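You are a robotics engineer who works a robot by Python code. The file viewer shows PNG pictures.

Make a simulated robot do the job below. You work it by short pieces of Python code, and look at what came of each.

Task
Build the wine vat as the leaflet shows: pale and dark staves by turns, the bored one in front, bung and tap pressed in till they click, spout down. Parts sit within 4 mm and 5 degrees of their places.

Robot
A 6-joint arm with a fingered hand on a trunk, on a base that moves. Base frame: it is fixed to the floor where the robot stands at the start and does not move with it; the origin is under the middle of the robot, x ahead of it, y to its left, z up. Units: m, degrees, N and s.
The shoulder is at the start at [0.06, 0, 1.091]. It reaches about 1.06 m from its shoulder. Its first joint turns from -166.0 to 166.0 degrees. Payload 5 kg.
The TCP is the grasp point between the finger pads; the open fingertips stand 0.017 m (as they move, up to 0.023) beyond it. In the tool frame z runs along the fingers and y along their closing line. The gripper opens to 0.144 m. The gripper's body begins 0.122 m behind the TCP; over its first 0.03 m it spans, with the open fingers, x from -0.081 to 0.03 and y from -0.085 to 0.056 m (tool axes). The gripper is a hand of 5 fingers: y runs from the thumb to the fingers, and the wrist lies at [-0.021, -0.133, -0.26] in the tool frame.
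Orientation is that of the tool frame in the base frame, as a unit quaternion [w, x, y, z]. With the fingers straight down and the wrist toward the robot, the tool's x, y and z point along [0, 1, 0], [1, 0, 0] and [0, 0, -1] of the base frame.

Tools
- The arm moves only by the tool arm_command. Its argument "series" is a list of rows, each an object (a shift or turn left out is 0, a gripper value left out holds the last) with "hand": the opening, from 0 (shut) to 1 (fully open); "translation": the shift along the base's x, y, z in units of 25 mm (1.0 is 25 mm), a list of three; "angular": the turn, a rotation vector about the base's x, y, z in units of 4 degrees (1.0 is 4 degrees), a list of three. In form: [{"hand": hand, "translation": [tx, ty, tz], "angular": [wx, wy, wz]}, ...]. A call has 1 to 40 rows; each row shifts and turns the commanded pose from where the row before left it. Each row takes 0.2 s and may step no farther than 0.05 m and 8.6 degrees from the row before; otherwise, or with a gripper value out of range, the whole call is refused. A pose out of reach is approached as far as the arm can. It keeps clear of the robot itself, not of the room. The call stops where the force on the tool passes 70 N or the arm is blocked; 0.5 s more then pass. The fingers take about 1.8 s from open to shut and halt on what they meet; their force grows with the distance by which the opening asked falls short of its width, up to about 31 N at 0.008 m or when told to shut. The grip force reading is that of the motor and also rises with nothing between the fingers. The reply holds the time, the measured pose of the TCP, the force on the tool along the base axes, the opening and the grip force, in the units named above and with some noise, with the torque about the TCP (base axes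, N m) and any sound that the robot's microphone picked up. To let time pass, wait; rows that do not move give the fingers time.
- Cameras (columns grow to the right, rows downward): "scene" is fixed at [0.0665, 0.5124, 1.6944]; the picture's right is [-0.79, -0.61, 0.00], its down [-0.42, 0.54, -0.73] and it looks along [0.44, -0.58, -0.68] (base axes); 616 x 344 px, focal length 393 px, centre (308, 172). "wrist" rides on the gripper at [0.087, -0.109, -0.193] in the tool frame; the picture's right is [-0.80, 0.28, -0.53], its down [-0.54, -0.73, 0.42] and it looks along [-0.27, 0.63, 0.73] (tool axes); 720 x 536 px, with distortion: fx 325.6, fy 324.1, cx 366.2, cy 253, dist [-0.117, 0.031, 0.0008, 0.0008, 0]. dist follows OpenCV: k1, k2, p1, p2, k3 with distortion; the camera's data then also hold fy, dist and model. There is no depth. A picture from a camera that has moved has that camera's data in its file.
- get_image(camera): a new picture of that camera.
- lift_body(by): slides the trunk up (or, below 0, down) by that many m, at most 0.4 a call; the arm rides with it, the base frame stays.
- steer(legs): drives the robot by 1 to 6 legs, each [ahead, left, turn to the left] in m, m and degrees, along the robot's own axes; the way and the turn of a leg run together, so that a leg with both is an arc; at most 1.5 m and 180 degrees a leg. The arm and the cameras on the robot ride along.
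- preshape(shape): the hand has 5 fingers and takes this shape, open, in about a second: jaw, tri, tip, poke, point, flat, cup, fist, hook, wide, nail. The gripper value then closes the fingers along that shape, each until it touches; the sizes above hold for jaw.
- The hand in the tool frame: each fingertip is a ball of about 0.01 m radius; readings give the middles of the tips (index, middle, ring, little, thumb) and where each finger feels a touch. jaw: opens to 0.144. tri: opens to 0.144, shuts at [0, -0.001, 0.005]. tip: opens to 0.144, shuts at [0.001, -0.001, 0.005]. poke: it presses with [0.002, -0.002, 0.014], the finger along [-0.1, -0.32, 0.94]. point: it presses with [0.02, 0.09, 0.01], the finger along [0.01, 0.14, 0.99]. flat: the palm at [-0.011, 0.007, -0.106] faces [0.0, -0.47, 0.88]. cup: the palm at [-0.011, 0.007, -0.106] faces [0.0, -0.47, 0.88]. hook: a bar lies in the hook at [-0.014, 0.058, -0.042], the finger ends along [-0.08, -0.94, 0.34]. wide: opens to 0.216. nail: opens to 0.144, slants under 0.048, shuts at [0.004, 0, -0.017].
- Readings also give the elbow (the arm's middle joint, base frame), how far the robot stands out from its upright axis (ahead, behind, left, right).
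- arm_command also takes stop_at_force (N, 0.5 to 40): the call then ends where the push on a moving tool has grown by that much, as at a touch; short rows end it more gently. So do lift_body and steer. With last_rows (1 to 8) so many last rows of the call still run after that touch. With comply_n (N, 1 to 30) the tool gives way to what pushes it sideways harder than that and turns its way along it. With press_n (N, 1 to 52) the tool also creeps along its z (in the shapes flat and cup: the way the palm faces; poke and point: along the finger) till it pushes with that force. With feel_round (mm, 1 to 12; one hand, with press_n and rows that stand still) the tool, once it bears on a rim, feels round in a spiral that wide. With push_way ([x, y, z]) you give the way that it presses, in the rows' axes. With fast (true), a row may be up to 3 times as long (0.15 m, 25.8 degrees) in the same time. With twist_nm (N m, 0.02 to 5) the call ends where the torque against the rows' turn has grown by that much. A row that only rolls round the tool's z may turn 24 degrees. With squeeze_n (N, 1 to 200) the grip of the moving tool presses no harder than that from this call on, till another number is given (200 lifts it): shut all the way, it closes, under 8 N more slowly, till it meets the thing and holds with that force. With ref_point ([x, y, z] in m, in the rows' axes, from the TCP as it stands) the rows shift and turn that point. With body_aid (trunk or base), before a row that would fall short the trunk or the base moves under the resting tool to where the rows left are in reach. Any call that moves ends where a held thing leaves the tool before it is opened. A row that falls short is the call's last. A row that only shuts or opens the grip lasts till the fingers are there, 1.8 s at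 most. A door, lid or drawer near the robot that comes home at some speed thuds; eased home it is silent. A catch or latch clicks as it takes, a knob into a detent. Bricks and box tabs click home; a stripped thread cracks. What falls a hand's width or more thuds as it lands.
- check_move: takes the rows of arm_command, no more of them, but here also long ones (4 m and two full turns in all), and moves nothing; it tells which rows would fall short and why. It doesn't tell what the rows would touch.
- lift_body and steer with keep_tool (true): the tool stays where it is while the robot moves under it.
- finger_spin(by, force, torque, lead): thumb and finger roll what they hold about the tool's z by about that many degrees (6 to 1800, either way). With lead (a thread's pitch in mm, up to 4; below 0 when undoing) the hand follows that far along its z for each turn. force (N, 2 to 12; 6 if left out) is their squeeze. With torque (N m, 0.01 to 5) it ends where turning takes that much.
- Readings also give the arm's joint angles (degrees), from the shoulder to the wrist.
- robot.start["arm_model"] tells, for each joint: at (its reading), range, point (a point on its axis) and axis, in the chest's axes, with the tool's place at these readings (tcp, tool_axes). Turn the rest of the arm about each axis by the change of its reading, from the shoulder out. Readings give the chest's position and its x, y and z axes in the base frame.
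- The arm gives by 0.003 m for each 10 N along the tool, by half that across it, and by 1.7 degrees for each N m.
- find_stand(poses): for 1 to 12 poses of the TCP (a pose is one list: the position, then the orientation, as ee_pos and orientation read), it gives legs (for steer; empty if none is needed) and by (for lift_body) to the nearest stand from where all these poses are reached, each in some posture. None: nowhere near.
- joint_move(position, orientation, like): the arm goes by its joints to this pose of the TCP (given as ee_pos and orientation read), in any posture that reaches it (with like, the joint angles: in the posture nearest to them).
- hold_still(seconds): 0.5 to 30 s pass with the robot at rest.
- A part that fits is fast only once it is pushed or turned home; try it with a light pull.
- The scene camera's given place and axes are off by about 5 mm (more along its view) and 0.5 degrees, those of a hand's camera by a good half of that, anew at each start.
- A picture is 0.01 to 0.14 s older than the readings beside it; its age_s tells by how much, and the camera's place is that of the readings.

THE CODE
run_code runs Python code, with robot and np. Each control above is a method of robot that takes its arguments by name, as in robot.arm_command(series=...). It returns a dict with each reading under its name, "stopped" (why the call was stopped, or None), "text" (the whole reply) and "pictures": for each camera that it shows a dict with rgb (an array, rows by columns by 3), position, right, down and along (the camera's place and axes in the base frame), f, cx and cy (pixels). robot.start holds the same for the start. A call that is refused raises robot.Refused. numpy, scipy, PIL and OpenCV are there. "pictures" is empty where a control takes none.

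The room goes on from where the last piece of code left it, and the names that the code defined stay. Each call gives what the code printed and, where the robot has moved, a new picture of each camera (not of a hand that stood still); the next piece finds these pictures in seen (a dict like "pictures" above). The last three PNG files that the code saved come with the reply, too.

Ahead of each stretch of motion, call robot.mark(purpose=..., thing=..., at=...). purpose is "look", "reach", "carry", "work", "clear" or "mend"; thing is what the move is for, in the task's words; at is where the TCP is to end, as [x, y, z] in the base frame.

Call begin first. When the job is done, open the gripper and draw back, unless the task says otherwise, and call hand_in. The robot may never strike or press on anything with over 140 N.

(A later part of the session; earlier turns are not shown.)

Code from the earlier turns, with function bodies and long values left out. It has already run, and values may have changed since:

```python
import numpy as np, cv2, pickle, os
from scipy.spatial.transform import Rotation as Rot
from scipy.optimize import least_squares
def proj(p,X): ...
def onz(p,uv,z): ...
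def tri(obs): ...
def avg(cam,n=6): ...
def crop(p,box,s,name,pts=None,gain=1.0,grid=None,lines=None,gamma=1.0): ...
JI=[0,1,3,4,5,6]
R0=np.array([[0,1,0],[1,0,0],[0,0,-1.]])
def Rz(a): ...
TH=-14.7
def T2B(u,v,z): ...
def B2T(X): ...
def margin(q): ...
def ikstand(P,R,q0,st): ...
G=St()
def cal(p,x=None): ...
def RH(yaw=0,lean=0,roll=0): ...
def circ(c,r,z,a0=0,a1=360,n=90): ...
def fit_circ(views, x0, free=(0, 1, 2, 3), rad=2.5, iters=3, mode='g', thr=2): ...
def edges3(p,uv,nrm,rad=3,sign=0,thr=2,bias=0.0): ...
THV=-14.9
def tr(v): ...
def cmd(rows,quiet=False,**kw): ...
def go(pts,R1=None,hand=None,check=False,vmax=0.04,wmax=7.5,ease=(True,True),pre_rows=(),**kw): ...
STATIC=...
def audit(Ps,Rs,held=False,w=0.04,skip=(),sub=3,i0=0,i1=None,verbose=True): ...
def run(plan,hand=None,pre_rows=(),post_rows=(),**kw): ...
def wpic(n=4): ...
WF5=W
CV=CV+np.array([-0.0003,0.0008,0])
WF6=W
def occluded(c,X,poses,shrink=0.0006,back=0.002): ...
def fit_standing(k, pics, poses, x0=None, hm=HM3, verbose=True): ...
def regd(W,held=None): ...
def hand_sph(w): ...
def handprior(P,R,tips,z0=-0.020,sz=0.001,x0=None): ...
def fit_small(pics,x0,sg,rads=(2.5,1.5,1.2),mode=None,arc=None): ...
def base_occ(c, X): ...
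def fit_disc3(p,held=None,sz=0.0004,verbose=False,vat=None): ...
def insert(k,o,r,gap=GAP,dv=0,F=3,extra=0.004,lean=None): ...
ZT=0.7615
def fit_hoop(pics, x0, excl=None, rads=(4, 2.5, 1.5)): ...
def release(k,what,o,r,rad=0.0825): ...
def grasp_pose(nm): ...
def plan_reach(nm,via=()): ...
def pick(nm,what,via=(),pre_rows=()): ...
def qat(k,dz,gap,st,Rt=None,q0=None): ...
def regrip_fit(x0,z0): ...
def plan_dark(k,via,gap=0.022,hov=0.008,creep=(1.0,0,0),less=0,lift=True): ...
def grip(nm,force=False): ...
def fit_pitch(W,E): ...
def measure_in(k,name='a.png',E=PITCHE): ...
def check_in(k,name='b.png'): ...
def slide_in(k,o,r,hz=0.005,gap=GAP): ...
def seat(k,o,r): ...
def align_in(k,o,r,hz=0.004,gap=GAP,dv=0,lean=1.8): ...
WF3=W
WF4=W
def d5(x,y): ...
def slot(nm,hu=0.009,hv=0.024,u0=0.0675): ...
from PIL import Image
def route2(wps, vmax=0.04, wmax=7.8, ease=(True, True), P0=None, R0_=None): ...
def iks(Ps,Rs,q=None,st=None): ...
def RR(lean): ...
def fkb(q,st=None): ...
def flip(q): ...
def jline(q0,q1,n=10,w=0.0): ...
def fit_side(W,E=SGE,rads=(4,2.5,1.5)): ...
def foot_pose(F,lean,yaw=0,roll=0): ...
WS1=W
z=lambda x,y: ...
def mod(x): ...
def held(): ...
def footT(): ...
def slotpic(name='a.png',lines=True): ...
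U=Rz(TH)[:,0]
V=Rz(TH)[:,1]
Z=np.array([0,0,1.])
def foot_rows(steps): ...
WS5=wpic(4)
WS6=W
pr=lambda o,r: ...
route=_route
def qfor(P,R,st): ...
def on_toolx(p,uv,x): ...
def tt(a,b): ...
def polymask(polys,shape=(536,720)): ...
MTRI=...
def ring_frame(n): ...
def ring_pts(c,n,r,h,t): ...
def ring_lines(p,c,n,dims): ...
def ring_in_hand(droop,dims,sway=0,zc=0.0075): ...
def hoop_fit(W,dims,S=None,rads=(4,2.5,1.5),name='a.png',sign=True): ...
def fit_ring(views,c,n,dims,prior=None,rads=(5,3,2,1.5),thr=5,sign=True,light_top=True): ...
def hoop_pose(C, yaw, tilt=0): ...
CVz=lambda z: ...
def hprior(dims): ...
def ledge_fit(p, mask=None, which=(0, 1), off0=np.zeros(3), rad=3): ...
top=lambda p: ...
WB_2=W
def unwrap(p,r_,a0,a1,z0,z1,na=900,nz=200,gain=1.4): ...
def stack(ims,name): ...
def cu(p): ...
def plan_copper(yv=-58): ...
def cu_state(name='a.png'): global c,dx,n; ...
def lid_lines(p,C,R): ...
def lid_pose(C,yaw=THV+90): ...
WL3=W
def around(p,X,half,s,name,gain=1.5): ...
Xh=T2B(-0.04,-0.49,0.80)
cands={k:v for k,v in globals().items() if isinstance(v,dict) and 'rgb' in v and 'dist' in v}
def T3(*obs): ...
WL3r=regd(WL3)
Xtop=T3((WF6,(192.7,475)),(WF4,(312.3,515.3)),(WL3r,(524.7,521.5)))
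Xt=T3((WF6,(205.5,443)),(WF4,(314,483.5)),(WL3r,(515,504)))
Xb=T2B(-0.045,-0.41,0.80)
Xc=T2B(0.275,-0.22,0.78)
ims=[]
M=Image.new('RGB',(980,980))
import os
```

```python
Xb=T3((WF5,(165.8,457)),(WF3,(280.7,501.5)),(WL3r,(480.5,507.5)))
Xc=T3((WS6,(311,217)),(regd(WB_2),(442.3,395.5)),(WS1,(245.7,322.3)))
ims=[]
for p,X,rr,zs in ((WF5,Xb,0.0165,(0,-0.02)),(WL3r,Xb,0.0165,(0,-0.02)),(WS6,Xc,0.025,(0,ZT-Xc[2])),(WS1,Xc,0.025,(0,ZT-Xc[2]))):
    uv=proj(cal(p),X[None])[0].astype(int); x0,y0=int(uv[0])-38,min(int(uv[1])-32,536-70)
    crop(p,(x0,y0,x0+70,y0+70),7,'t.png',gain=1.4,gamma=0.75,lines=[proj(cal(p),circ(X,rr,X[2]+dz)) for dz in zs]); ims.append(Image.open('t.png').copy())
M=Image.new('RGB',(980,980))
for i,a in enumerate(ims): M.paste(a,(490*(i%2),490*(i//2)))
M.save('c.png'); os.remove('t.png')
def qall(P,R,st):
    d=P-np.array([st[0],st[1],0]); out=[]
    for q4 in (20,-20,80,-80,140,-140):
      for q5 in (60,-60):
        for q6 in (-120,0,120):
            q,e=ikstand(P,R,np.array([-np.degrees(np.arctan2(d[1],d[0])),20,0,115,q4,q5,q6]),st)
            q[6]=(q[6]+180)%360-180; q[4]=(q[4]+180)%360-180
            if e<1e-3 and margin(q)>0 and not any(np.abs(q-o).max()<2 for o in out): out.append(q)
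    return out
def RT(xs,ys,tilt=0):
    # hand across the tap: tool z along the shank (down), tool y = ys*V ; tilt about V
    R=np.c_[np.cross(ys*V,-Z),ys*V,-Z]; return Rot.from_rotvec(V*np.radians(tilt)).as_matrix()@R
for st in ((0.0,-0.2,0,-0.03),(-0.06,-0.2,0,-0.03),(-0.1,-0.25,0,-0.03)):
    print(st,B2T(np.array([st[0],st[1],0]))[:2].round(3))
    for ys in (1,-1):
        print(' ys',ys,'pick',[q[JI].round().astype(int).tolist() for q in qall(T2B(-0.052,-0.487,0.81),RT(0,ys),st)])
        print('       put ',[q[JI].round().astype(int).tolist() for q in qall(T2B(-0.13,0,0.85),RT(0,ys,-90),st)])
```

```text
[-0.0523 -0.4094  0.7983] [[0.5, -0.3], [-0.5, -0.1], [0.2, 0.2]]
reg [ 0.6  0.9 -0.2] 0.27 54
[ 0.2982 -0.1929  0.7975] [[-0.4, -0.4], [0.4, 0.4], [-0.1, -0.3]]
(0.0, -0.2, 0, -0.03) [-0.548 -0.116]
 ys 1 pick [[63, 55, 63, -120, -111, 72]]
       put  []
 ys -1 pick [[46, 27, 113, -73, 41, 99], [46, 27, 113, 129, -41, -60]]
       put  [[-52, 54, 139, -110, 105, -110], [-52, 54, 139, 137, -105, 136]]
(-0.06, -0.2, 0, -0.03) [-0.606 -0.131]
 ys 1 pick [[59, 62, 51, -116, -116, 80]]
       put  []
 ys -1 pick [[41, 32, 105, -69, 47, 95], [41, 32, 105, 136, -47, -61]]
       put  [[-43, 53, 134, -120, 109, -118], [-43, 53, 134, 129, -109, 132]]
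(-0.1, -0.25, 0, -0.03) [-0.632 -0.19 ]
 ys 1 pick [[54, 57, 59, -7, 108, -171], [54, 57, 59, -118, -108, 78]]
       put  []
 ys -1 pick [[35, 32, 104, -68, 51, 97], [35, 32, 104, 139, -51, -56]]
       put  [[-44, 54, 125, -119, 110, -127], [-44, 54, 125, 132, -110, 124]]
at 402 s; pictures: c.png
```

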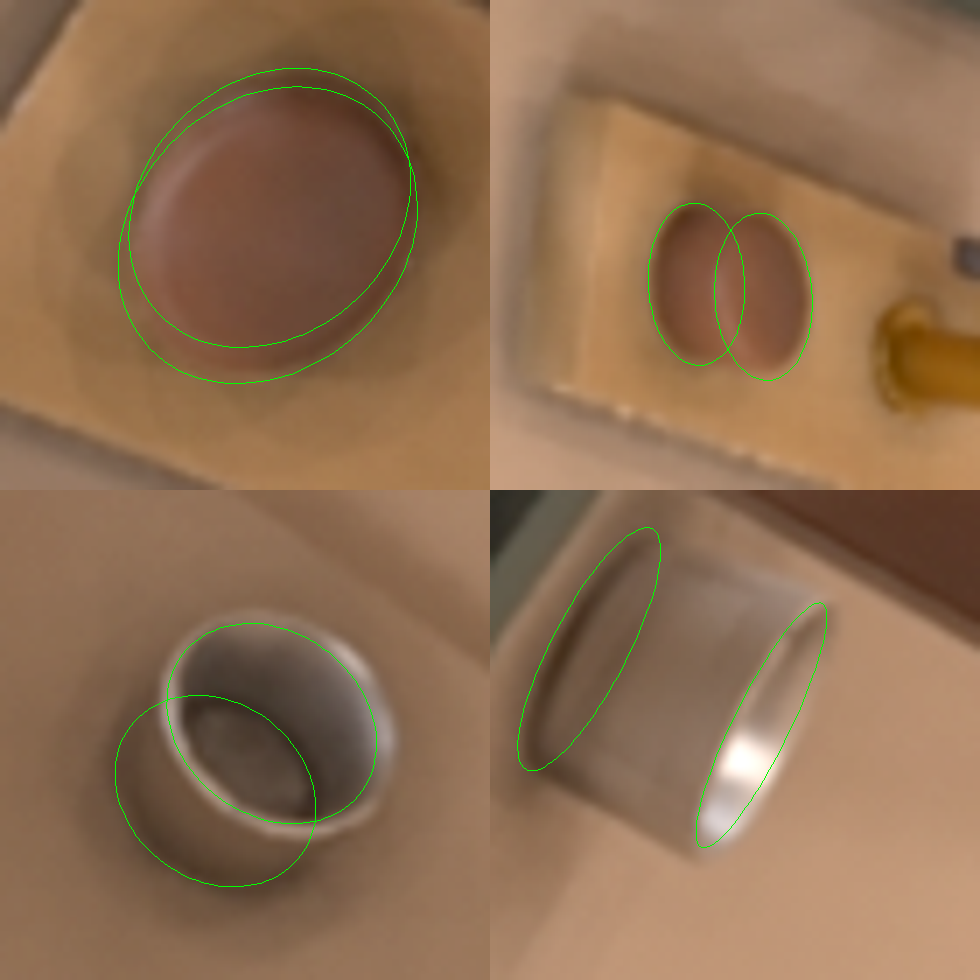

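```python
def TB(u,v): b=T2B(u,v,0); return b[0],b[1]
Ptap=T2B(-0.052,-0.487,0.822); Pput=T2B(-0.142,0,0.85)
ptap=route2([(Ptap+Z*0.05,RT(0,-1)),(T2B(-0.15,-0.3,0.90),RT(0,-1,-40)),(T2B(-0.2,-0.08,0.875),RT(0,-1,-85)),(Pput-U*0.04,RT(0,-1,-90)),(Pput,RT(0,-1,-90))],P0=Ptap,R0_=RT(0,-1))
for (u,v) in ((-0.55,-0.12),(-0.62,-0.13),(-0.66,-0.05),(-0.62,0.0),(-0.70,-0.15)):
  for tz in (-0.03,-0.15):
    st=TB(u,v)+(0,tz); out=[]
    for q in qall(Ptap,RT(0,-1),st):
        Q=iks(ptap[0],ptap[1],q,st); out.append((Q[0,JI].round().astype(int).tolist(),Q[-1,JI].round().astype(int).tolist(),round(min(margin(x) for x in Q)),round(Q[:,7].max())))
    print((u,v,tz),out)
    print('      cup',[(y,[q[JI].round().astype(int).tolist() for q in qall(T2B(0.298,-0.193,0.79),RH(y),st) if q[5]>0]) for y in (-60,-30)])
```

```text
(-0.55, -0.12, -0.03) [([46, 25, 113, -71, 42, 97], [-55, 54, 139, -107, 104, 250], -91, 0), ([46, 25, 113, 131, -42, -61], [-55, 54, 139, 139, -104, 136], -31, 0)]
      cup [(-60, [[13, 59, 59, -59, 59, 70]]), (-30, [[18, 52, 72, -44, 31, 47]])]
(-0.55, -0.12, -0.15) [([46, 14, 109, -60, 53, 75], [-55, 27, 150, -109, 110, 232], -62, 0), ([46, 14, 109, 148, -53, -77], [-55, 27, 150, 142, -110, 123], -34, 0)]
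      cup [(-60, [[13, 51, 56, -57, 70, 58]]), (-30, [[18, 43, 69, -38, 42, 33]])]
(-0.62, -0.13, -0.03) [([41, 32, 102, -67, 49, 92], [-42, 53, 134, -121, 109, 242], -80, 0), ([41, 32, 102, 139, -49, -63], [-42, 53, 134, 129, -109, 132], -21, 0)]
      cup [(-60, []), (-30, [[17, 66, 46, -38, 43, 34]])]
(-0.62, -0.13, -0.15) [([41, 22, 98, -60, 60, 74], [-42, 29, 144, -122, 110, 227], -58, 0), ([41, 22, 98, 152, -60, -74], [-42, 29, 144, 130, -110, 119], -24, 0)]
      cup [(-60, []), (-30, [[17, 59, 42, -37, 56, 23]])]
(-0.66, -0.05, -0.03) [([46, 42, 85, -62, 50, 79], [-25, 54, 138, -140, 113, 245], -81, 0), ([46, 42, 85, 145, -50, -74], [-25, 54, 138, 115, -113, 139], -16, 0)]
      cup [(-60, []), (-30, [])]
(-0.66, -0.05, -0.15) [([46, 33, 81, -57, 61, 64], [-25, 27, 149, -138, 108, 232], -64, 0), ([46, 33, 81, 156, -61, -83], [-25, 28, 149, 112, -108, 122], -22, 0)]
      cup [(-60, []), (-30, [])]
(-0.62, 0.0, -0.03) [([52, 41, 86, -61, 46, 77], [-22, 56, 146, -146, 119, 251], -90, 0), ([52, 41, 86, 143, -46, -80], [-22, 56, 146, 115, -119, 151], -20, 0)]
      cup [(-60, []), (-30, [[27, 71, 36, -29, 44, 16]])]
(-0.62, 0.0, -0.15) [([52, 33, 82, -55, 57, 60], [-22, 26, 158, -143, 111, 238], -71, 0), ([52, 33, 82, 155, -57, -89], [-22, 26, 158, 110, -111, 131], -29, 0)]
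      cup [(-60, []), (-30, [[27, 66, 30, -29, 58, 8]])]
(-0.7, -0.15, -0.03) [([36, 41, 87, -63, 57, 86], [-33, 54, 125, -130, 109, 233], -69, 0), ([36, 41, 87, 147, -57, -64], [-33, 54, 125, 120, -109, 124], -9, 0)]
      cup [(-60, []), (-30, [])]
(-0.7, -0.15, -0.15) [([36, 32, 83, -60, 68, 71], [-33, 32, 134, -129, 108, 222], -53, 0), ([36, 32, 83, 157, -68, -72], [-33, 32, 134, 120, -108, 111], -11, 0)]
      cup [(-60, []), (-30, [])]
at 402 s; pictures: none, as the robot has not moved
```

```python
def tap_path(a1,a2,uvia=-0.15,z1=0.90):
    return route2([(Ptap+Z*0.05,RT(0,-1)),(T2B(uvia+0.05,-0.38,z1),RT(0,-1,a1)),(T2B(uvia-0.03,-0.2,z1),RT(0,-1,a2)),(Pput-U*0.04,RT(0,-1,-90)),(Pput,RT(0,-1,-90))],P0=Ptap,R0_=RT(0,-1))
for (u,v) in ((-0.62,-0.13),(-0.70,-0.15),(-0.70,-0.05),(-0.68,-0.28)):
  for tz in (0.08,0.0):
    st=TB(u,v)+(0,tz); q=[q for q in qall(Ptap,RT(0,-1),st) if q[5]<0]
    if not q: continue
    res=[]
    for a1,a2 in ((-10,-40),(-45,-80),(-75,-90),(-2,-10)):
        p=tap_path(a1,a2); Q=iks(p[0],p[1],q[0],st); res.append((round(min(margin(x) for x in Q)),round(Q[:,4].max()),round(Q[:,3].max())))
    print((u,v,tz),Q[0,JI].round(),Q[-1,JI].round(),res)
```

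```text
(-0.62, -0.13, 0.08) [ 41.  45. 100. 125. -42. -50.] [ -42.   73.  120.  129. -108.  138.] [(-13, 134, 160), (-7, 134, 154), (-13, 134, 144), (-7, 134, 154)]
(-0.62, -0.13, 0.0) [ 41.  35. 102. 135. -46. -60.] [ -42.   59.  131.  129. -109.  134.] [(-17, 140, 164), (-16, 140, 163), (-8, 140, 155), (-11, 142, 158)]
(-0.7, -0.15, 0.08) [ 36.  52.  85. 137. -50. -56.] [ -33.   72.  112.  121. -110.  130.] [(-1, 141, 148), (3, 141, 144), (11, 141, 136), (5, 141, 142)]
(-0.7, -0.15, 0.0) [ 36.  44.  87. 144. -55. -62.] [ -33.   59.  122.  120. -110.  126.] [(-5, 148, 152), (-5, 148, 152), (0, 148, 147), (1, 149, 146)]
(-0.7, -0.05, 0.08) [ 44.  58.  74. 140. -48. -68.] [ -20.   73.  121.  111. -115.  141.] [(-5, 143, 152), (4, 143, 143), (8, 143, 138), (-2, 143, 149)]
(-0.7, -0.05, 0.0) [ 44.  50.  76. 146. -53. -74.] [ -20.   59.  131.  110. -114.  137.] [(-10, 150, 157), (-6, 150, 153), (-1, 150, 148), (-7, 150, 154)]
(-0.68, -0.28, 0.08) [ 24.  46.  98. 138. -53. -41.] [ -46.   74.   97.  134. -111.  117.] [(6, 141, 141), (2, 141, 145), (7, 141, 140), (15, 149, 131)]
(-0.68, -0.28, 0.0) [ 24.  37.  99. 145. -58. -48.] [ -46.   62.  106.  134. -112.  115.] [(5, 149, 142), (-4, 149, 151), (1, 148, 146), (7, 157, 133)]
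at 402 s; pictures: none, as the robot has not moved
```

```python
Pu=G.P+Z*0.045
robot.mark(purpose='clear',thing='lid',at=Pu.tolist())
r=go([Pu],pre_rows=[{'hand':0.80},{'hand':0.87}],vmax=0.02); assert not r['stopped']
W=wpic(5); WL4=W; Wr=regd(W); dx=W['position']-Wr['position']
x=fit_circ([(Wr,0,360,1)],np.r_[CVz(1.0165),0.0112],free=(0,1,2),rad=3); print('hole - vat axis',(Rz(-TH)@(x[:3]-CVz(0))*1e3).round(1)); HOLE=x[:3].copy()
crop(Wr,(170,210,460,490),4,'a.png',gain=1.3,lines=lid_lines(Wr,np.r_[x[:2],1.0165],Rz(THV+90)))
S=avg('scene',6); SL4=S; crop(S,(280,85,380,225),8,'b.png',gain=1.3)
STATIC['lid']=np.concatenate([circ(CV,rr,1.017) for rr in np.arange(0.01,0.085,0.006)]+[np.array([CVz(1.035)+U*s*uu+V*vv for s in (1,-1) for uu in (0.041,0.055) for vv in np.arange(-0.048,0.049,0.004)])])
YB=-85; Rh=RH(YB); Pg=np.r_[Xb[:2],0.7955]-Rh[:,1]*0.0
pl=route([(T2B(-0.015,-0.11,1.085),-18,0,0),(T2B(-0.04,-0.30,1.01),-58,0,0),(Pg+Z*0.09,YB,0,0),(Pg+Z*0.028,YB,0,0)])
Q=iks(pl[0],pl[1]); print(Q[::3].round(),len(pl[0])); audit(pl[0],pl[1],w=0.1);
```

```text
t 405.2 stop None T [0.0009 0.0001 1.0801] F [-0.7, 0.2, 0.3]  M [0.0, -0.01, 0.02] w 0.1236 ff 0.1 q [39, -9, 0, 115, 9, 48, -49]
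   err mm [-0.8 -0.1 -0. ] deg [-0.03 -0.   -0.02] rows 7
reg [ 1.1 -0.1 -0.1] 0.12 46
circ [-0.0011 -0.0005  1.0174] 0.0112 rms 0.08 120
hole - vat axis [   0.7   -0.4 1017.4]
[[ 39.  -9.   0. 115.  10.  48. -50.   0.]
 [ 47.  -7.   0. 112.   6.  47. -41.   0.]
 [ 54.  -0.   0. 108.  -6.  41. -18.   0.]
 [ 58.  11.   0. 104. -26.  36.  17.   0.]
 [ 60.  25.   0.  94. -47.  40.  50.   0.]
 [ 61.  36.   0.  93. -58.  34.  69.   0.]] 17
clear: 31 32 36 46 67 83 101 121 139 142 113 85 50 11(h:tap) -5(h:tap) -7(h:tap)
margin min 32.6 minJ5 34.0 max dq [ 3.  5.  0.  3.  8.  3. 12.] end [ 61.  37.   0.  93. -60.  34.  72.]
at 405 s; pictures: scene, wrist, a.png, b.png
```

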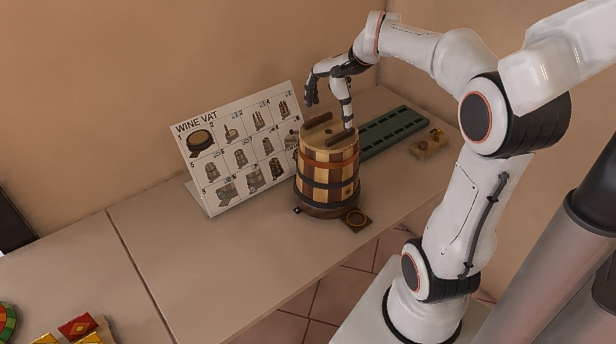

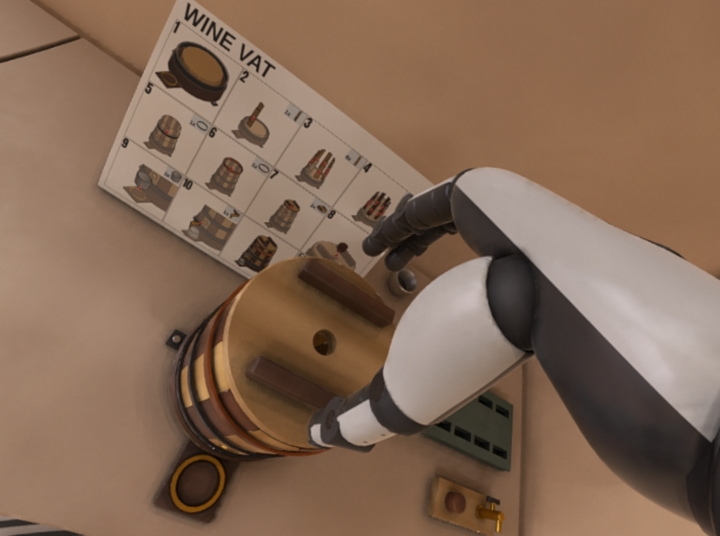

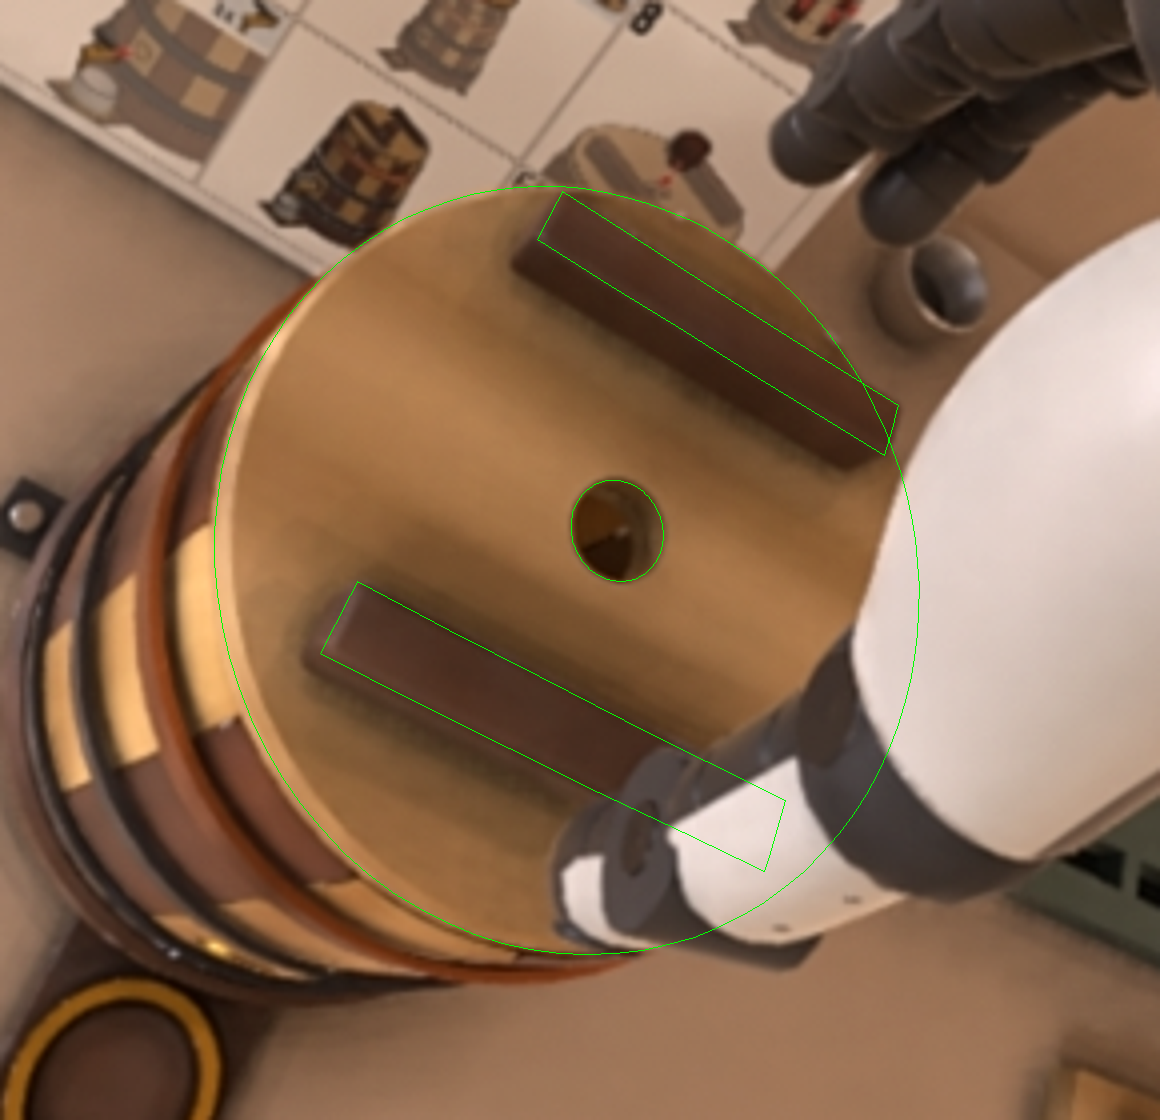

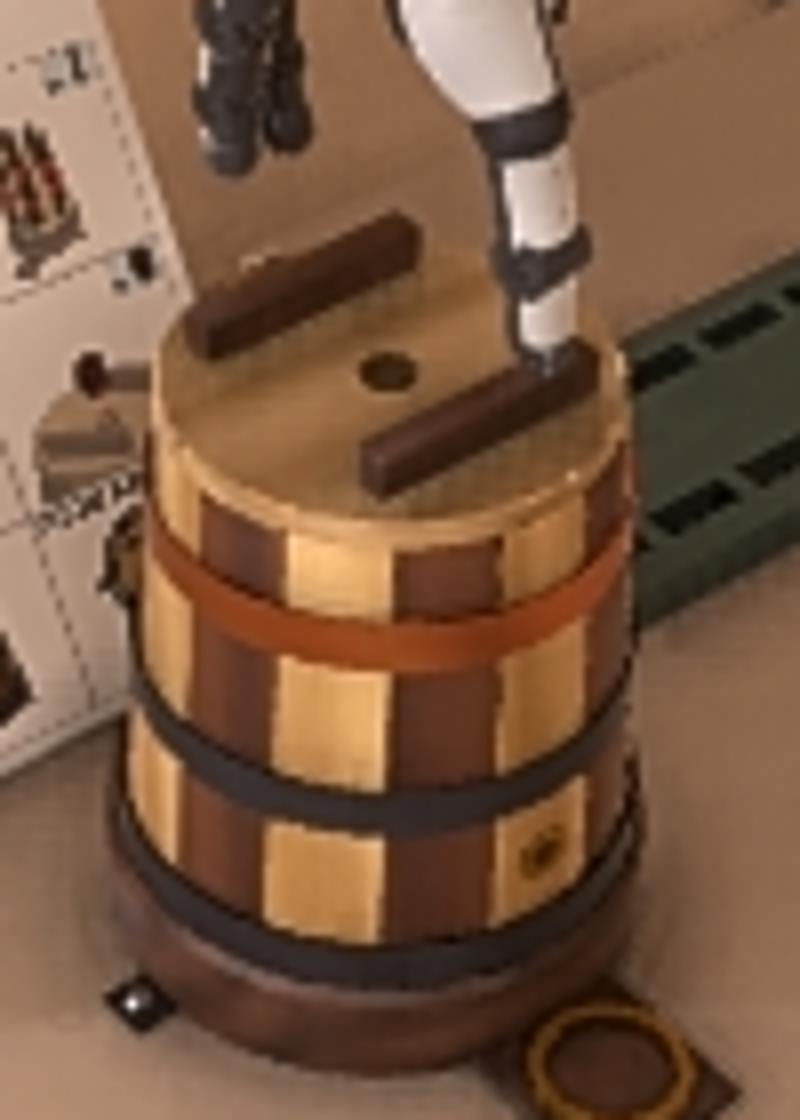

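```python
YB=-15; Rh=RH(YB); Pg=np.r_[Xb[:2],0.7965]-Rh[:,1]*0.0
pl=route([(T2B(-0.015,-0.11,1.085),-4,0,0),(T2B(-0.04,-0.30,1.0),-10,0,0),(Pg+Z*0.09,YB,0,0),(Pg+Z*0.028,YB,0,0)])
Q=iks(pl[0],pl[1]); print(Q[::3].round(),len(pl[0])); assert Q[:,5].min()>10
robot.mark(purpose='reach',thing='bung',at=Pg.tolist())
r=run(pl,hand=0.36); assert not r['stopped']; print(r['fingertips'])
W=wpic(5); WG0=W
def cyl_lines(p,X,segs,R=np.eye(3)): return [proj(cal(p),X+circ(np.zeros(3),rr,dz)@R.T) for rr,dz in segs]
crop(W,(270,260,430,420),7,'a.png',gain=1.4,gamma=0.8,lines=cyl_lines(W,Xb,((0.016,-0.001),(0.016,-0.022))))
```

```text
[[ 39.  -9.   0. 115.  10.  48. -50.   0.]
 [ 49.  -5.   0. 110.  13.  52. -59.   0.]
 [ 61.   5.   0. 103.  17.  55. -71.   0.]
 [ 69.  17.   0.  96.  23.  52. -79.   0.]
 [ 74.  31.   0.  86.  27.  50. -84.   0.]
 [ 75.  41.   0.  85.  36.  42. -91.   0.]] 17
t 409.5 stop None T [-0.0522 -0.4093  0.8245] F [0.6, -0.3, 0.3]  M [0.01, 0.03, -0.01] w 0.0493 ff 0.1 q [75, 41, 0, 86, 37, 41, -91]
   err mm [ 0.1  0.1 -0. ] deg [ 0.09  0.13 -0.08] rows 16
[[0.0124, 0.0368, 0.0062], [-0.0117, 0.0365, 0.0057], [-0.0349, -0.0089, -0.0774], [-0.051, -0.0118, -0.0876], [0.0005, -0.0379, 0.005]]
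at 410 s; pictures: scene, wrist, a.png
```

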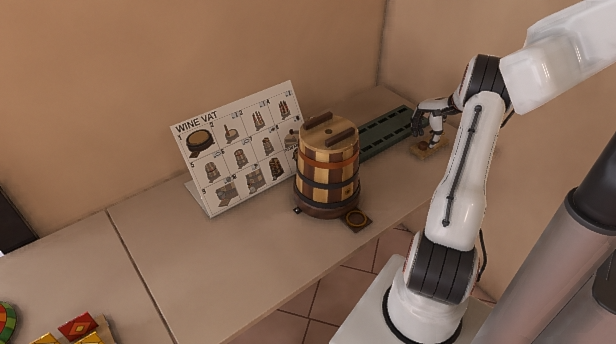

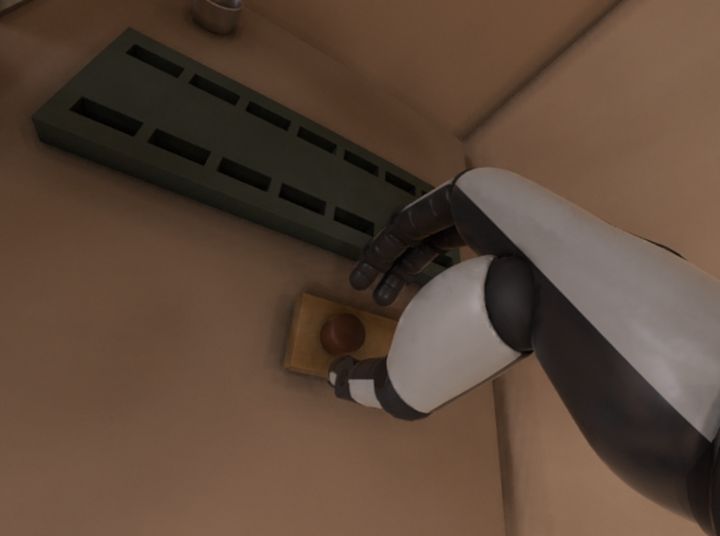

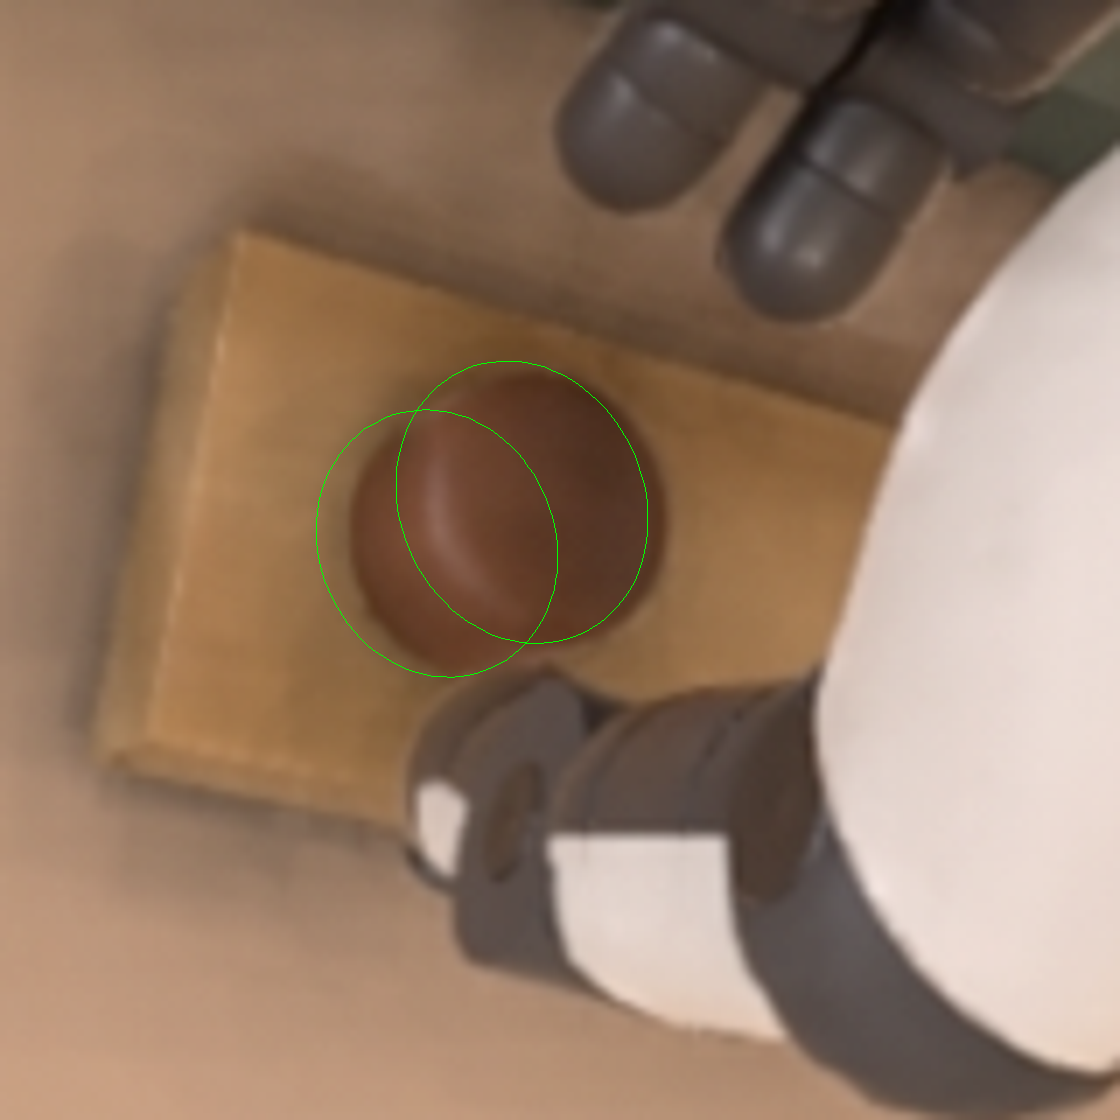

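```python
from scipy.spatial import ConvexHull
def hull_pts(p,X,R,prof,n=72):
    # outline of a convex solid of revolution: local points and image normals
    t=np.radians(np.arange(n)*360/n); Lp=np.concatenate([np.c_[rr*np.cos(t),rr*np.sin(t),np.full(n,zz)] for rr,zz in prof])
    uv=proj(cal(p),X+Lp@R.T); v=ConvexHull(uv).vertices; out=[];nr=[]
    for i,j in zip(v,np.roll(v,-1)):
        d=uv[j]-uv[i]; l=np.linalg.norm(d); m=max(1,int(l/1.5))
        for f in (np.arange(m)+.5)/m: out.append(Lp[i]*(1-f)+Lp[j]*f); nr.append(np.array([d[1],-d[0]])/l)
    return np.array(out),np.array(nr)
def fit_solid(views,X,R,prof,prior,rads=(4,2.5,1.5),sign=0,thr=3,rot=False):
    x=np.r_[X,0,0,0]
    mk=lambda x:(x[:3],Rot.from_rotvec(x[3:]*20).as_matrix()@R)
    for rad in rads:
        obs=[]; Xc_,Rc=mk(x)
        for p,mask in views:
            Lp,nr=hull_pts(p,Xc_,Rc,prof); uv=proj(cal(p),Xc_+Lp@Rc.T); e,ok,g=edges3(p,uv,nr,rad=rad,sign=sign,thr=thr)
            if mask is not None:
                ii=np.clip(uv.round().astype(int),0,[mask.shape[1]-1,mask.shape[0]-1]); ok&=mask[ii[:,1],ii[:,0]]==0
            obs.append((cal(p),Lp,nr,e,ok))
        def f(x):
            a,b=mk(x); return np.concatenate([((proj(q,a+Lp@b.T)-e)*nr).sum(1)[ok] for q,Lp,nr,e,ok in obs]+[np.repeat(prior(a,b),3),x[3:]/(0.002 if rot else 1e-5)])
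        s=least_squares(f,x,x_scale=.001,loss='soft_l1',f_scale=0.4); x=s.x
    a,b=mk(x); return a,b,float(np.sqrt(np.mean(s.fun**2))),len(s.fun)
def solid_line(p,X,R,prof):
    Lp,_=hull_pts(p,X,R,prof); uv=proj(cal(p),X+Lp@R.T); return np.r_[uv,uv[:1]]
MT0=polymask([[(325,372),(335,358),(350,352),(385,355),(400,310),(720,300),(720,536),(325,420)]])
for r_,hh in ((0.015,0.020),(0.0155,0.018),(0.0155,0.020),(0.0155,0.022),(0.016,0.018),(0.016,0.020)):
    prof=[(r_-0.002,0),(r_,-0.002),(r_,-hh)]; res=[]
    for p,mk in ((WG0,MT0),(WF5,None),(WF3,None),(WL3r,None)):
        a,b,rms,m=fit_solid([(p,mk)],Xb+(G.R[:,0]*-0.002 if p is WG0 else 0),np.eye(3),prof,lambda a,b:np.r_[(a[2]-0.776-hh)/0.0003],sign=1); res.append((B2T(a)[:2].round(4).tolist(),round(rms,2)))
    print(r_,hh,res)
```

```text
0.015 0.02 [([-0.0519, -0.4125], 0.89), ([-0.051, -0.4119], 0.79), ([-0.0518, -0.4127], 0.86), ([-0.0517, -0.413], 0.63)]
0.0155 0.018 [([-0.0515, -0.4131], 0.92), ([-0.0528, -0.411], 0.64), ([-0.0524, -0.4129], 0.86), ([-0.0515, -0.4142], 0.74)]
0.0155 0.02 [([-0.0513, -0.4137], 0.77), ([-0.0524, -0.4107], 0.54), ([-0.0522, -0.4121], 0.55), ([-0.0516, -0.4129], 0.39)]
0.0155 0.022 [([-0.0517, -0.4132], 0.31), ([-0.0521, -0.4104], 0.49), ([-0.0522, -0.4116], 0.3), ([-0.0517, -0.4117], 0.14)]
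0.016 0.018 [([-0.0509, -0.4142], 0.83), ([-0.0526, -0.4103], 0.58), ([-0.0525, -0.4124], 0.52), ([-0.0514, -0.414], 0.55)]
0.016 0.02 [([-0.0513, -0.4137], 0.41), ([-0.0525, -0.41], 0.59), ([-0.0525, -0.4119], 0.45), ([-0.0515, -0.4129], 0.25)]
at 410 s; pictures: none, as the robot has not moved
```

```python
Xb=T2B(-0.0517,-0.4132,0.798); BP=[(0.0135,0),(0.0155,-0.002),(0.0155,-0.022)]
Pg=np.r_[Xb[:2],0.7965]-G.R[:,1]*0.001; d=Pg-G.P
r=cmd([{'translation':tr(d*[1,1,0]*a+d*[0,0,1]*b),'hand':0.32} for a,b in ((0.6,0.2),(0.4,0.25),(0,0.25),(0,0.15),(0,0.1),(0,0.05))],stop_at_force=3)
r=cmd([{'hand':0.0},{}],squeeze_n=200); print(r['fingertips'],r.get('touch'))
W=wpic(4); WG1=W
MT1=polymask([[(330,365),(336,348),(352,340),(388,345),(400,310),(720,300),(720,536),(330,420)]])
crop(W,(290,260,430,400),7,'a.png',gain=1.6,gamma=0.8,lines=[solid_line(W,Xb,np.eye(3),BP)])
G.bc=G.R.T@(Xb-G.P)
robot.mark(purpose='carry',thing='bung',at=(HOLE+Z*0.021).tolist())
r=cmd([{'translation':tr(Z*d)} for d in (0.003,0.006,0.008,0.01,0.008,0.004)]+[{},{}],stop_at_force=12); print(r['fingertips'],r.get('touch'))
W=wpic(5); WG2=W
crop(W,(290,260,430,400),7,'b.png',gain=1.6,gamma=0.8,lines=[solid_line(W,G.P+G.R@G.bc,np.eye(3),BP)])
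S=avg('scene',6); crop(S,(400,110,460,170),14,'c.png',gain=1.4)
```

```text
t 411.2 stop None T [-0.0532 -0.4128  0.7969] F [0.1, 1.0, -0.2]  M [0.01, 0.0, 0.01] w 0.0466 ff 0.1 q [76, 44, 0, 85, 40, 39, -94]
   err mm [-0.4  0.3  0.4] deg [ 0.05  0.08 -0.  ] rows 6
t 412.9 stop None T [-0.0536 -0.4124  0.7973] F [-1.9, 0.2, 1.5] [0.12, 0.35, 0.73] M [0.03, -0.04, 0.0] w 0.023 ff 28.6 q [76, 44, 0, 85, 40, 39, -94]
   err mm [-0.3  0.5  0.5] deg [ 0.04  0.04 -0.04] rows 2
[[0.014, 0.0222, 0.0061], [-0.0135, 0.0182, 0.004], [-0.0352, -0.0099, -0.0821], [-0.0511, -0.0108, -0.0908], [0.0003, -0.0206, 0.0036]] [[0.0104, 0.0171, 0.0068], [-0.0083, 0.0141, 0.0055], None, None, [0.0007, -0.0132, 0.0036]]
t 415.2 stop None T [-0.0533 -0.4123  0.8364] F [0.4, 0.0, 1.1] [-0.12, 0.59, -0.08] M [0.01, 0.0, -0.01] w 0.0213 ff 26.9 q [75, 41, 0, 85, 35, 42, -90]
   err mm [0.3 0.  0. ] deg [ 0.05  0.02 -0.03] rows 8
[[0.0114, 0.0225, 0.0068], [-0.0134, 0.0192, 0.005], [-0.035, -0.0067, -0.0927], [-0.0514, -0.0071, -0.0998], [-0.0004, -0.0202, 0.0045]] [[0.0101, 0.0174, 0.0054], [-0.007, 0.0153, 0.0083], None, None, [0.0014, -0.0123, 0.0037]]
at 415 s; pictures: scene, wrist, a.png, b.png, c.png
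```

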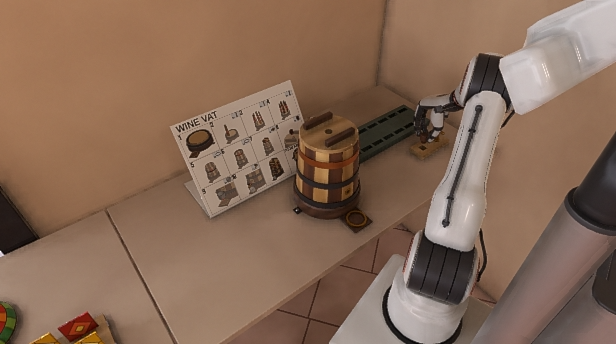

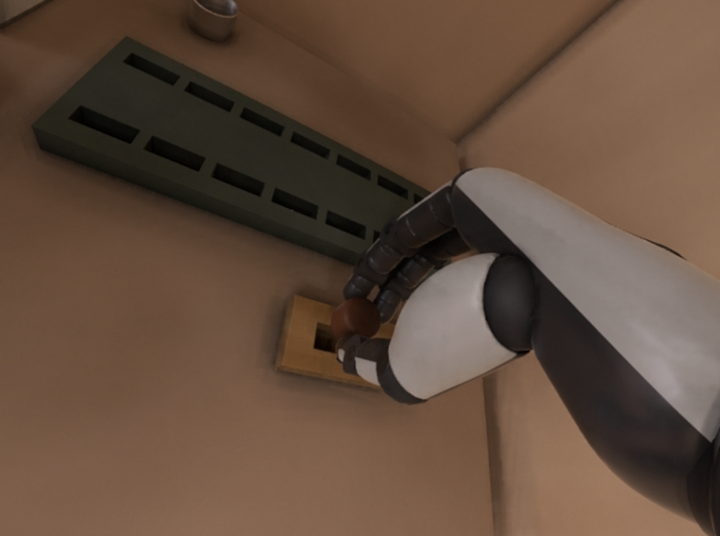

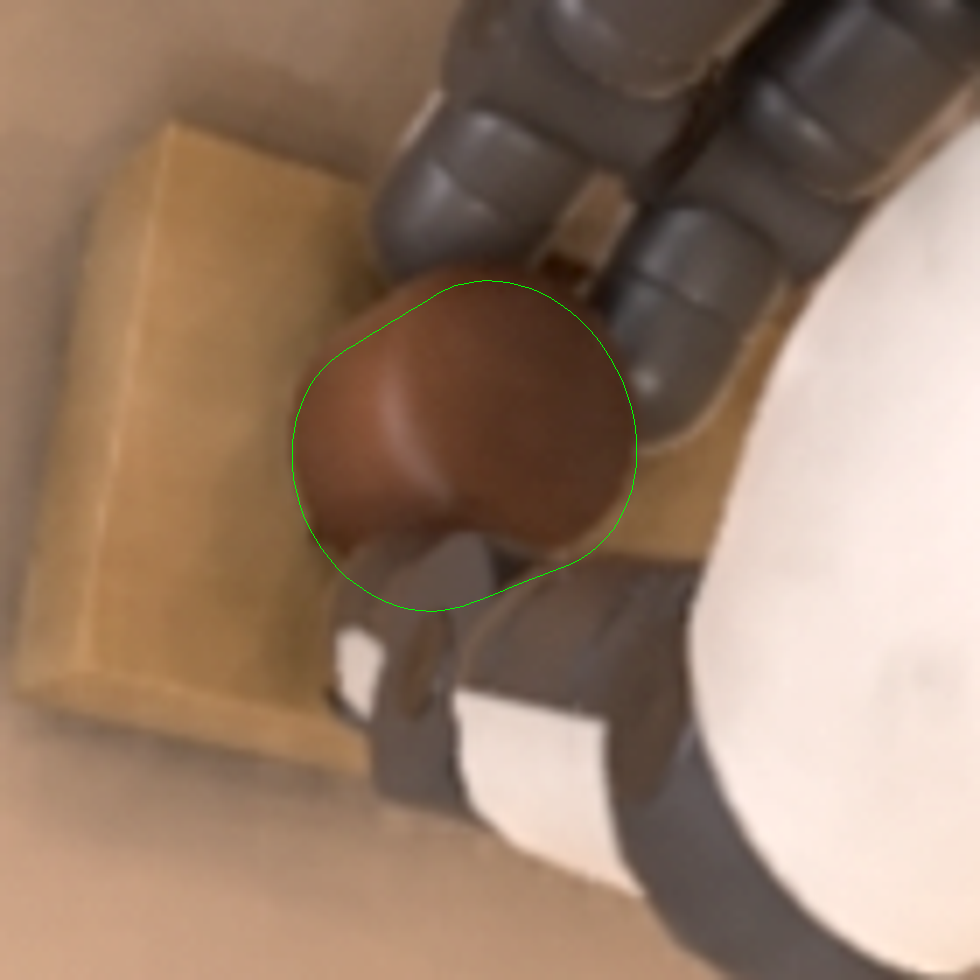

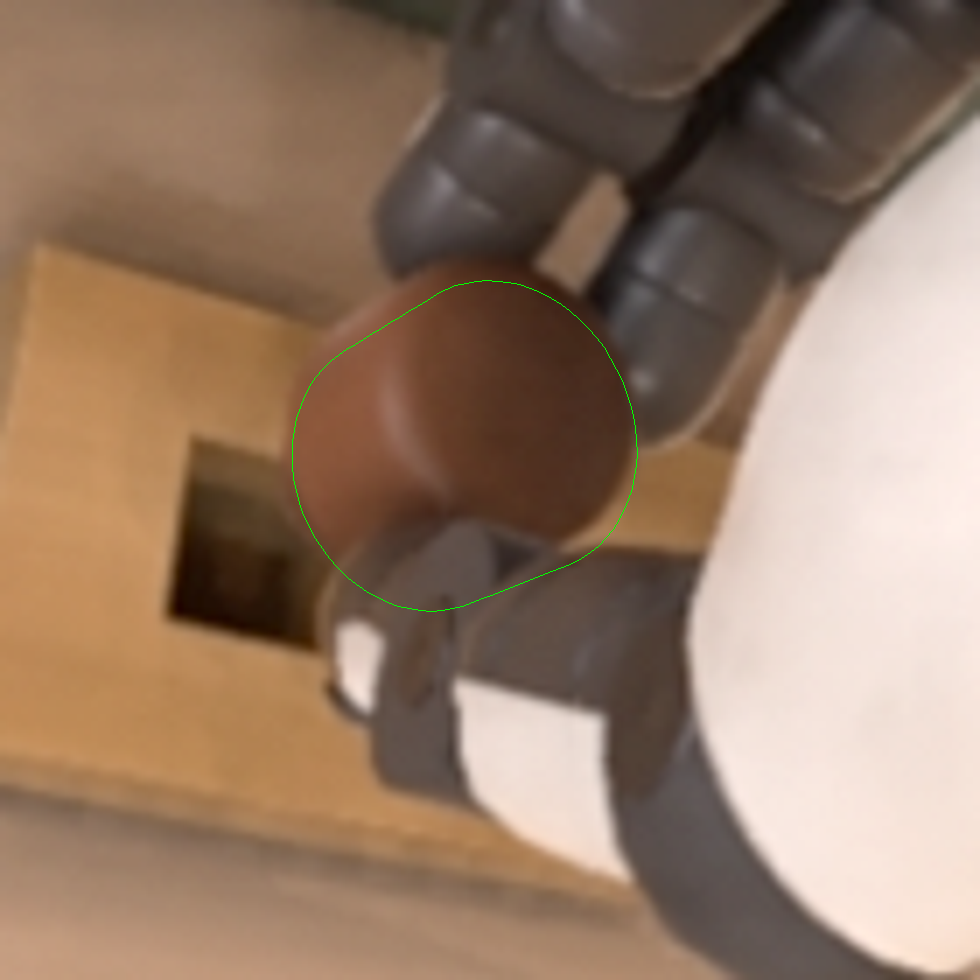

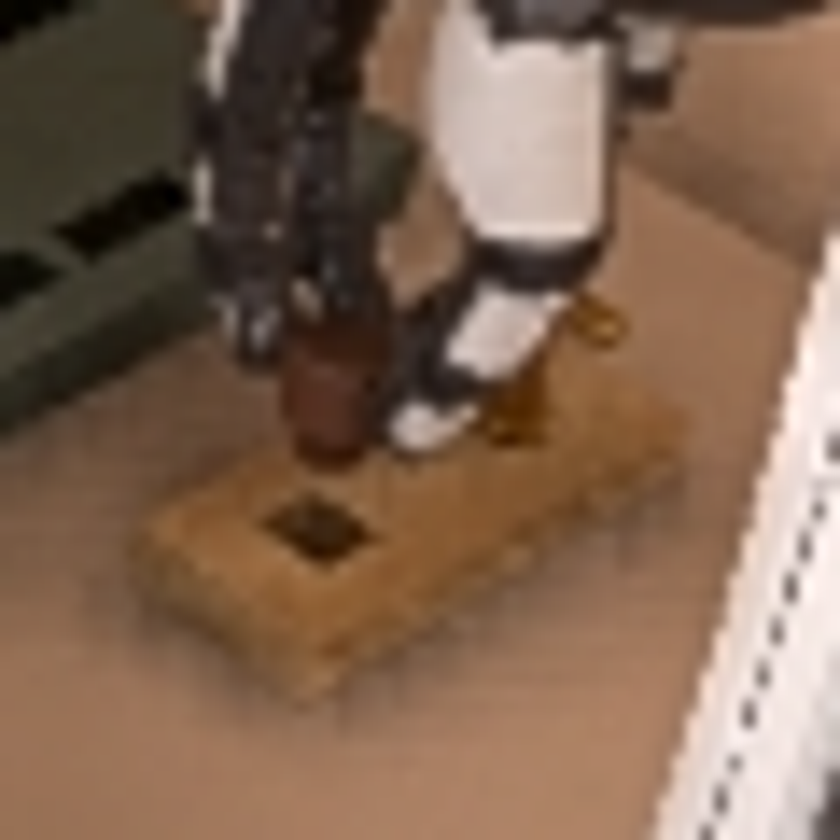

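```python
MT2=polymask([[(333,350),(340,338),(355,332),(372,338),(390,338),(400,310),(720,300),(720,536),(330,420)],[(340,270),(400,270),(400,325),(380,322),(374,305),(366,297),(350,299),(340,300)]])
def bung_fit(W,name='a.png'):
    pr=lambda a,b:np.r_[((G.R.T@(a-G.P))[2]+0.0007)/0.0005]
    a,b,rms,m=fit_solid([(W,MT2)],G.P+G.R@G.bc,G.R@R0.T,BP,pr,rads=(3,2,1.5),thr=2); G.bc=G.R.T@(a-G.P); print('bung in hand',(G.bc*1e3).round(1),round(rms,2),m)
    return a
G.bc=G.bc+[0.0007,0.002,0]; bung_fit(W)
Rh=RH(-80); P1=HOLE+Z*0.044-Rh@G.bc
pl=route([(T2B(-0.05,-0.39,0.90),-18,0,0),(T2B(-0.03,-0.24,1.06),-42,0,0),(T2B(-0.006,-0.07,1.095),-72,0,0),(P1+Z*0.012,-80,0,0),(P1,-80,0,0)])
Q=iks(pl[0],pl[1]); print(Q[::3].round(),len(pl[0])); assert Q[:,5].min()>10 and min(margin(q) for q in Q)>3
a=audit(pl[0],pl[1],w=0.025,skip=('tap',))
r=run(pl); assert not r['stopped']; print(r['fingertips'],r.get('touch'))
W=wpic(6); WG3=W; Wr=regd(W); dx=W['position']-Wr['position']; a=bung_fit(W)
crop(W,(290,260,430,400),7,'a.png',gain=1.5,gamma=0.8,lines=[solid_line(W,a,np.eye(3),BP),proj(cal(Wr),circ(HOLE,0.0112,1.0172))])
crop(W,(200,170,520,490),3.5,'b.png',gain=1.3,lines=lid_lines(Wr,HOLE,Rz(THV+90)))
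S=avg('scene',6); crop(S,(295,90,365,160),12,'c.png',gain=1.3)
```

```text
bung in hand [ 1.3  4.1 -0.8] 0.54 46
[[ 76.  41.   0.  85.  35.  42. -90.   0.]
 [ 74.  31.   0.  90.  30.  42. -80.   0.]
 [ 67.  16.   0.  98.  16.  40. -52.   0.]
 [ 55.   2.   0. 106. -14.  41.  -6.   0.]
 [ 36.  -3.   0. 108. -47.  59.  41.   0.]
 [ 18.  -1.   0. 107. -62.  81.  64.   0.]] 18
clear: 72 83 103 131 159 186 185 163 134 103 77 63 53 52 48 38 28
margin min 38.4 minJ5 39.0 max dq [ 7.  5.  0.  3. 13.  9. 18.] end [ 16.  -0.   0. 109. -63.  81.  70.]
t 419.8 stop None T [-0.0033  0.0035  1.0605] F [0.7, -0.3, -0.1]  M [0.03, 0.01, 0.01] w 0.0207 ff 30.9 q [16, 0, 0, 108, -62, 81, 69]
   err mm [-0.2  0.1 -0.2] deg [ 0.08  0.06 -0.02] rows 17
[[0.0125, 0.0225, 0.0062], [-0.0117, 0.0191, 0.0047], [-0.0349, -0.0061, -0.0936], [-0.0514, -0.0071, -0.0998], [-0.0004, -0.0202, 0.0045]] [[0.0097, 0.0175, 0.0064], [-0.0068, 0.0133, 0.008], None, None, [0.0007, -0.0136, 0.004]]
reg [-0.2 -0.2 -0. ] 0.1 30
bung in hand [ 1.7  3.9 -0.7] 0.61 43
at 420 s; pictures: scene, wrist, a.png, b.png, c.png
```

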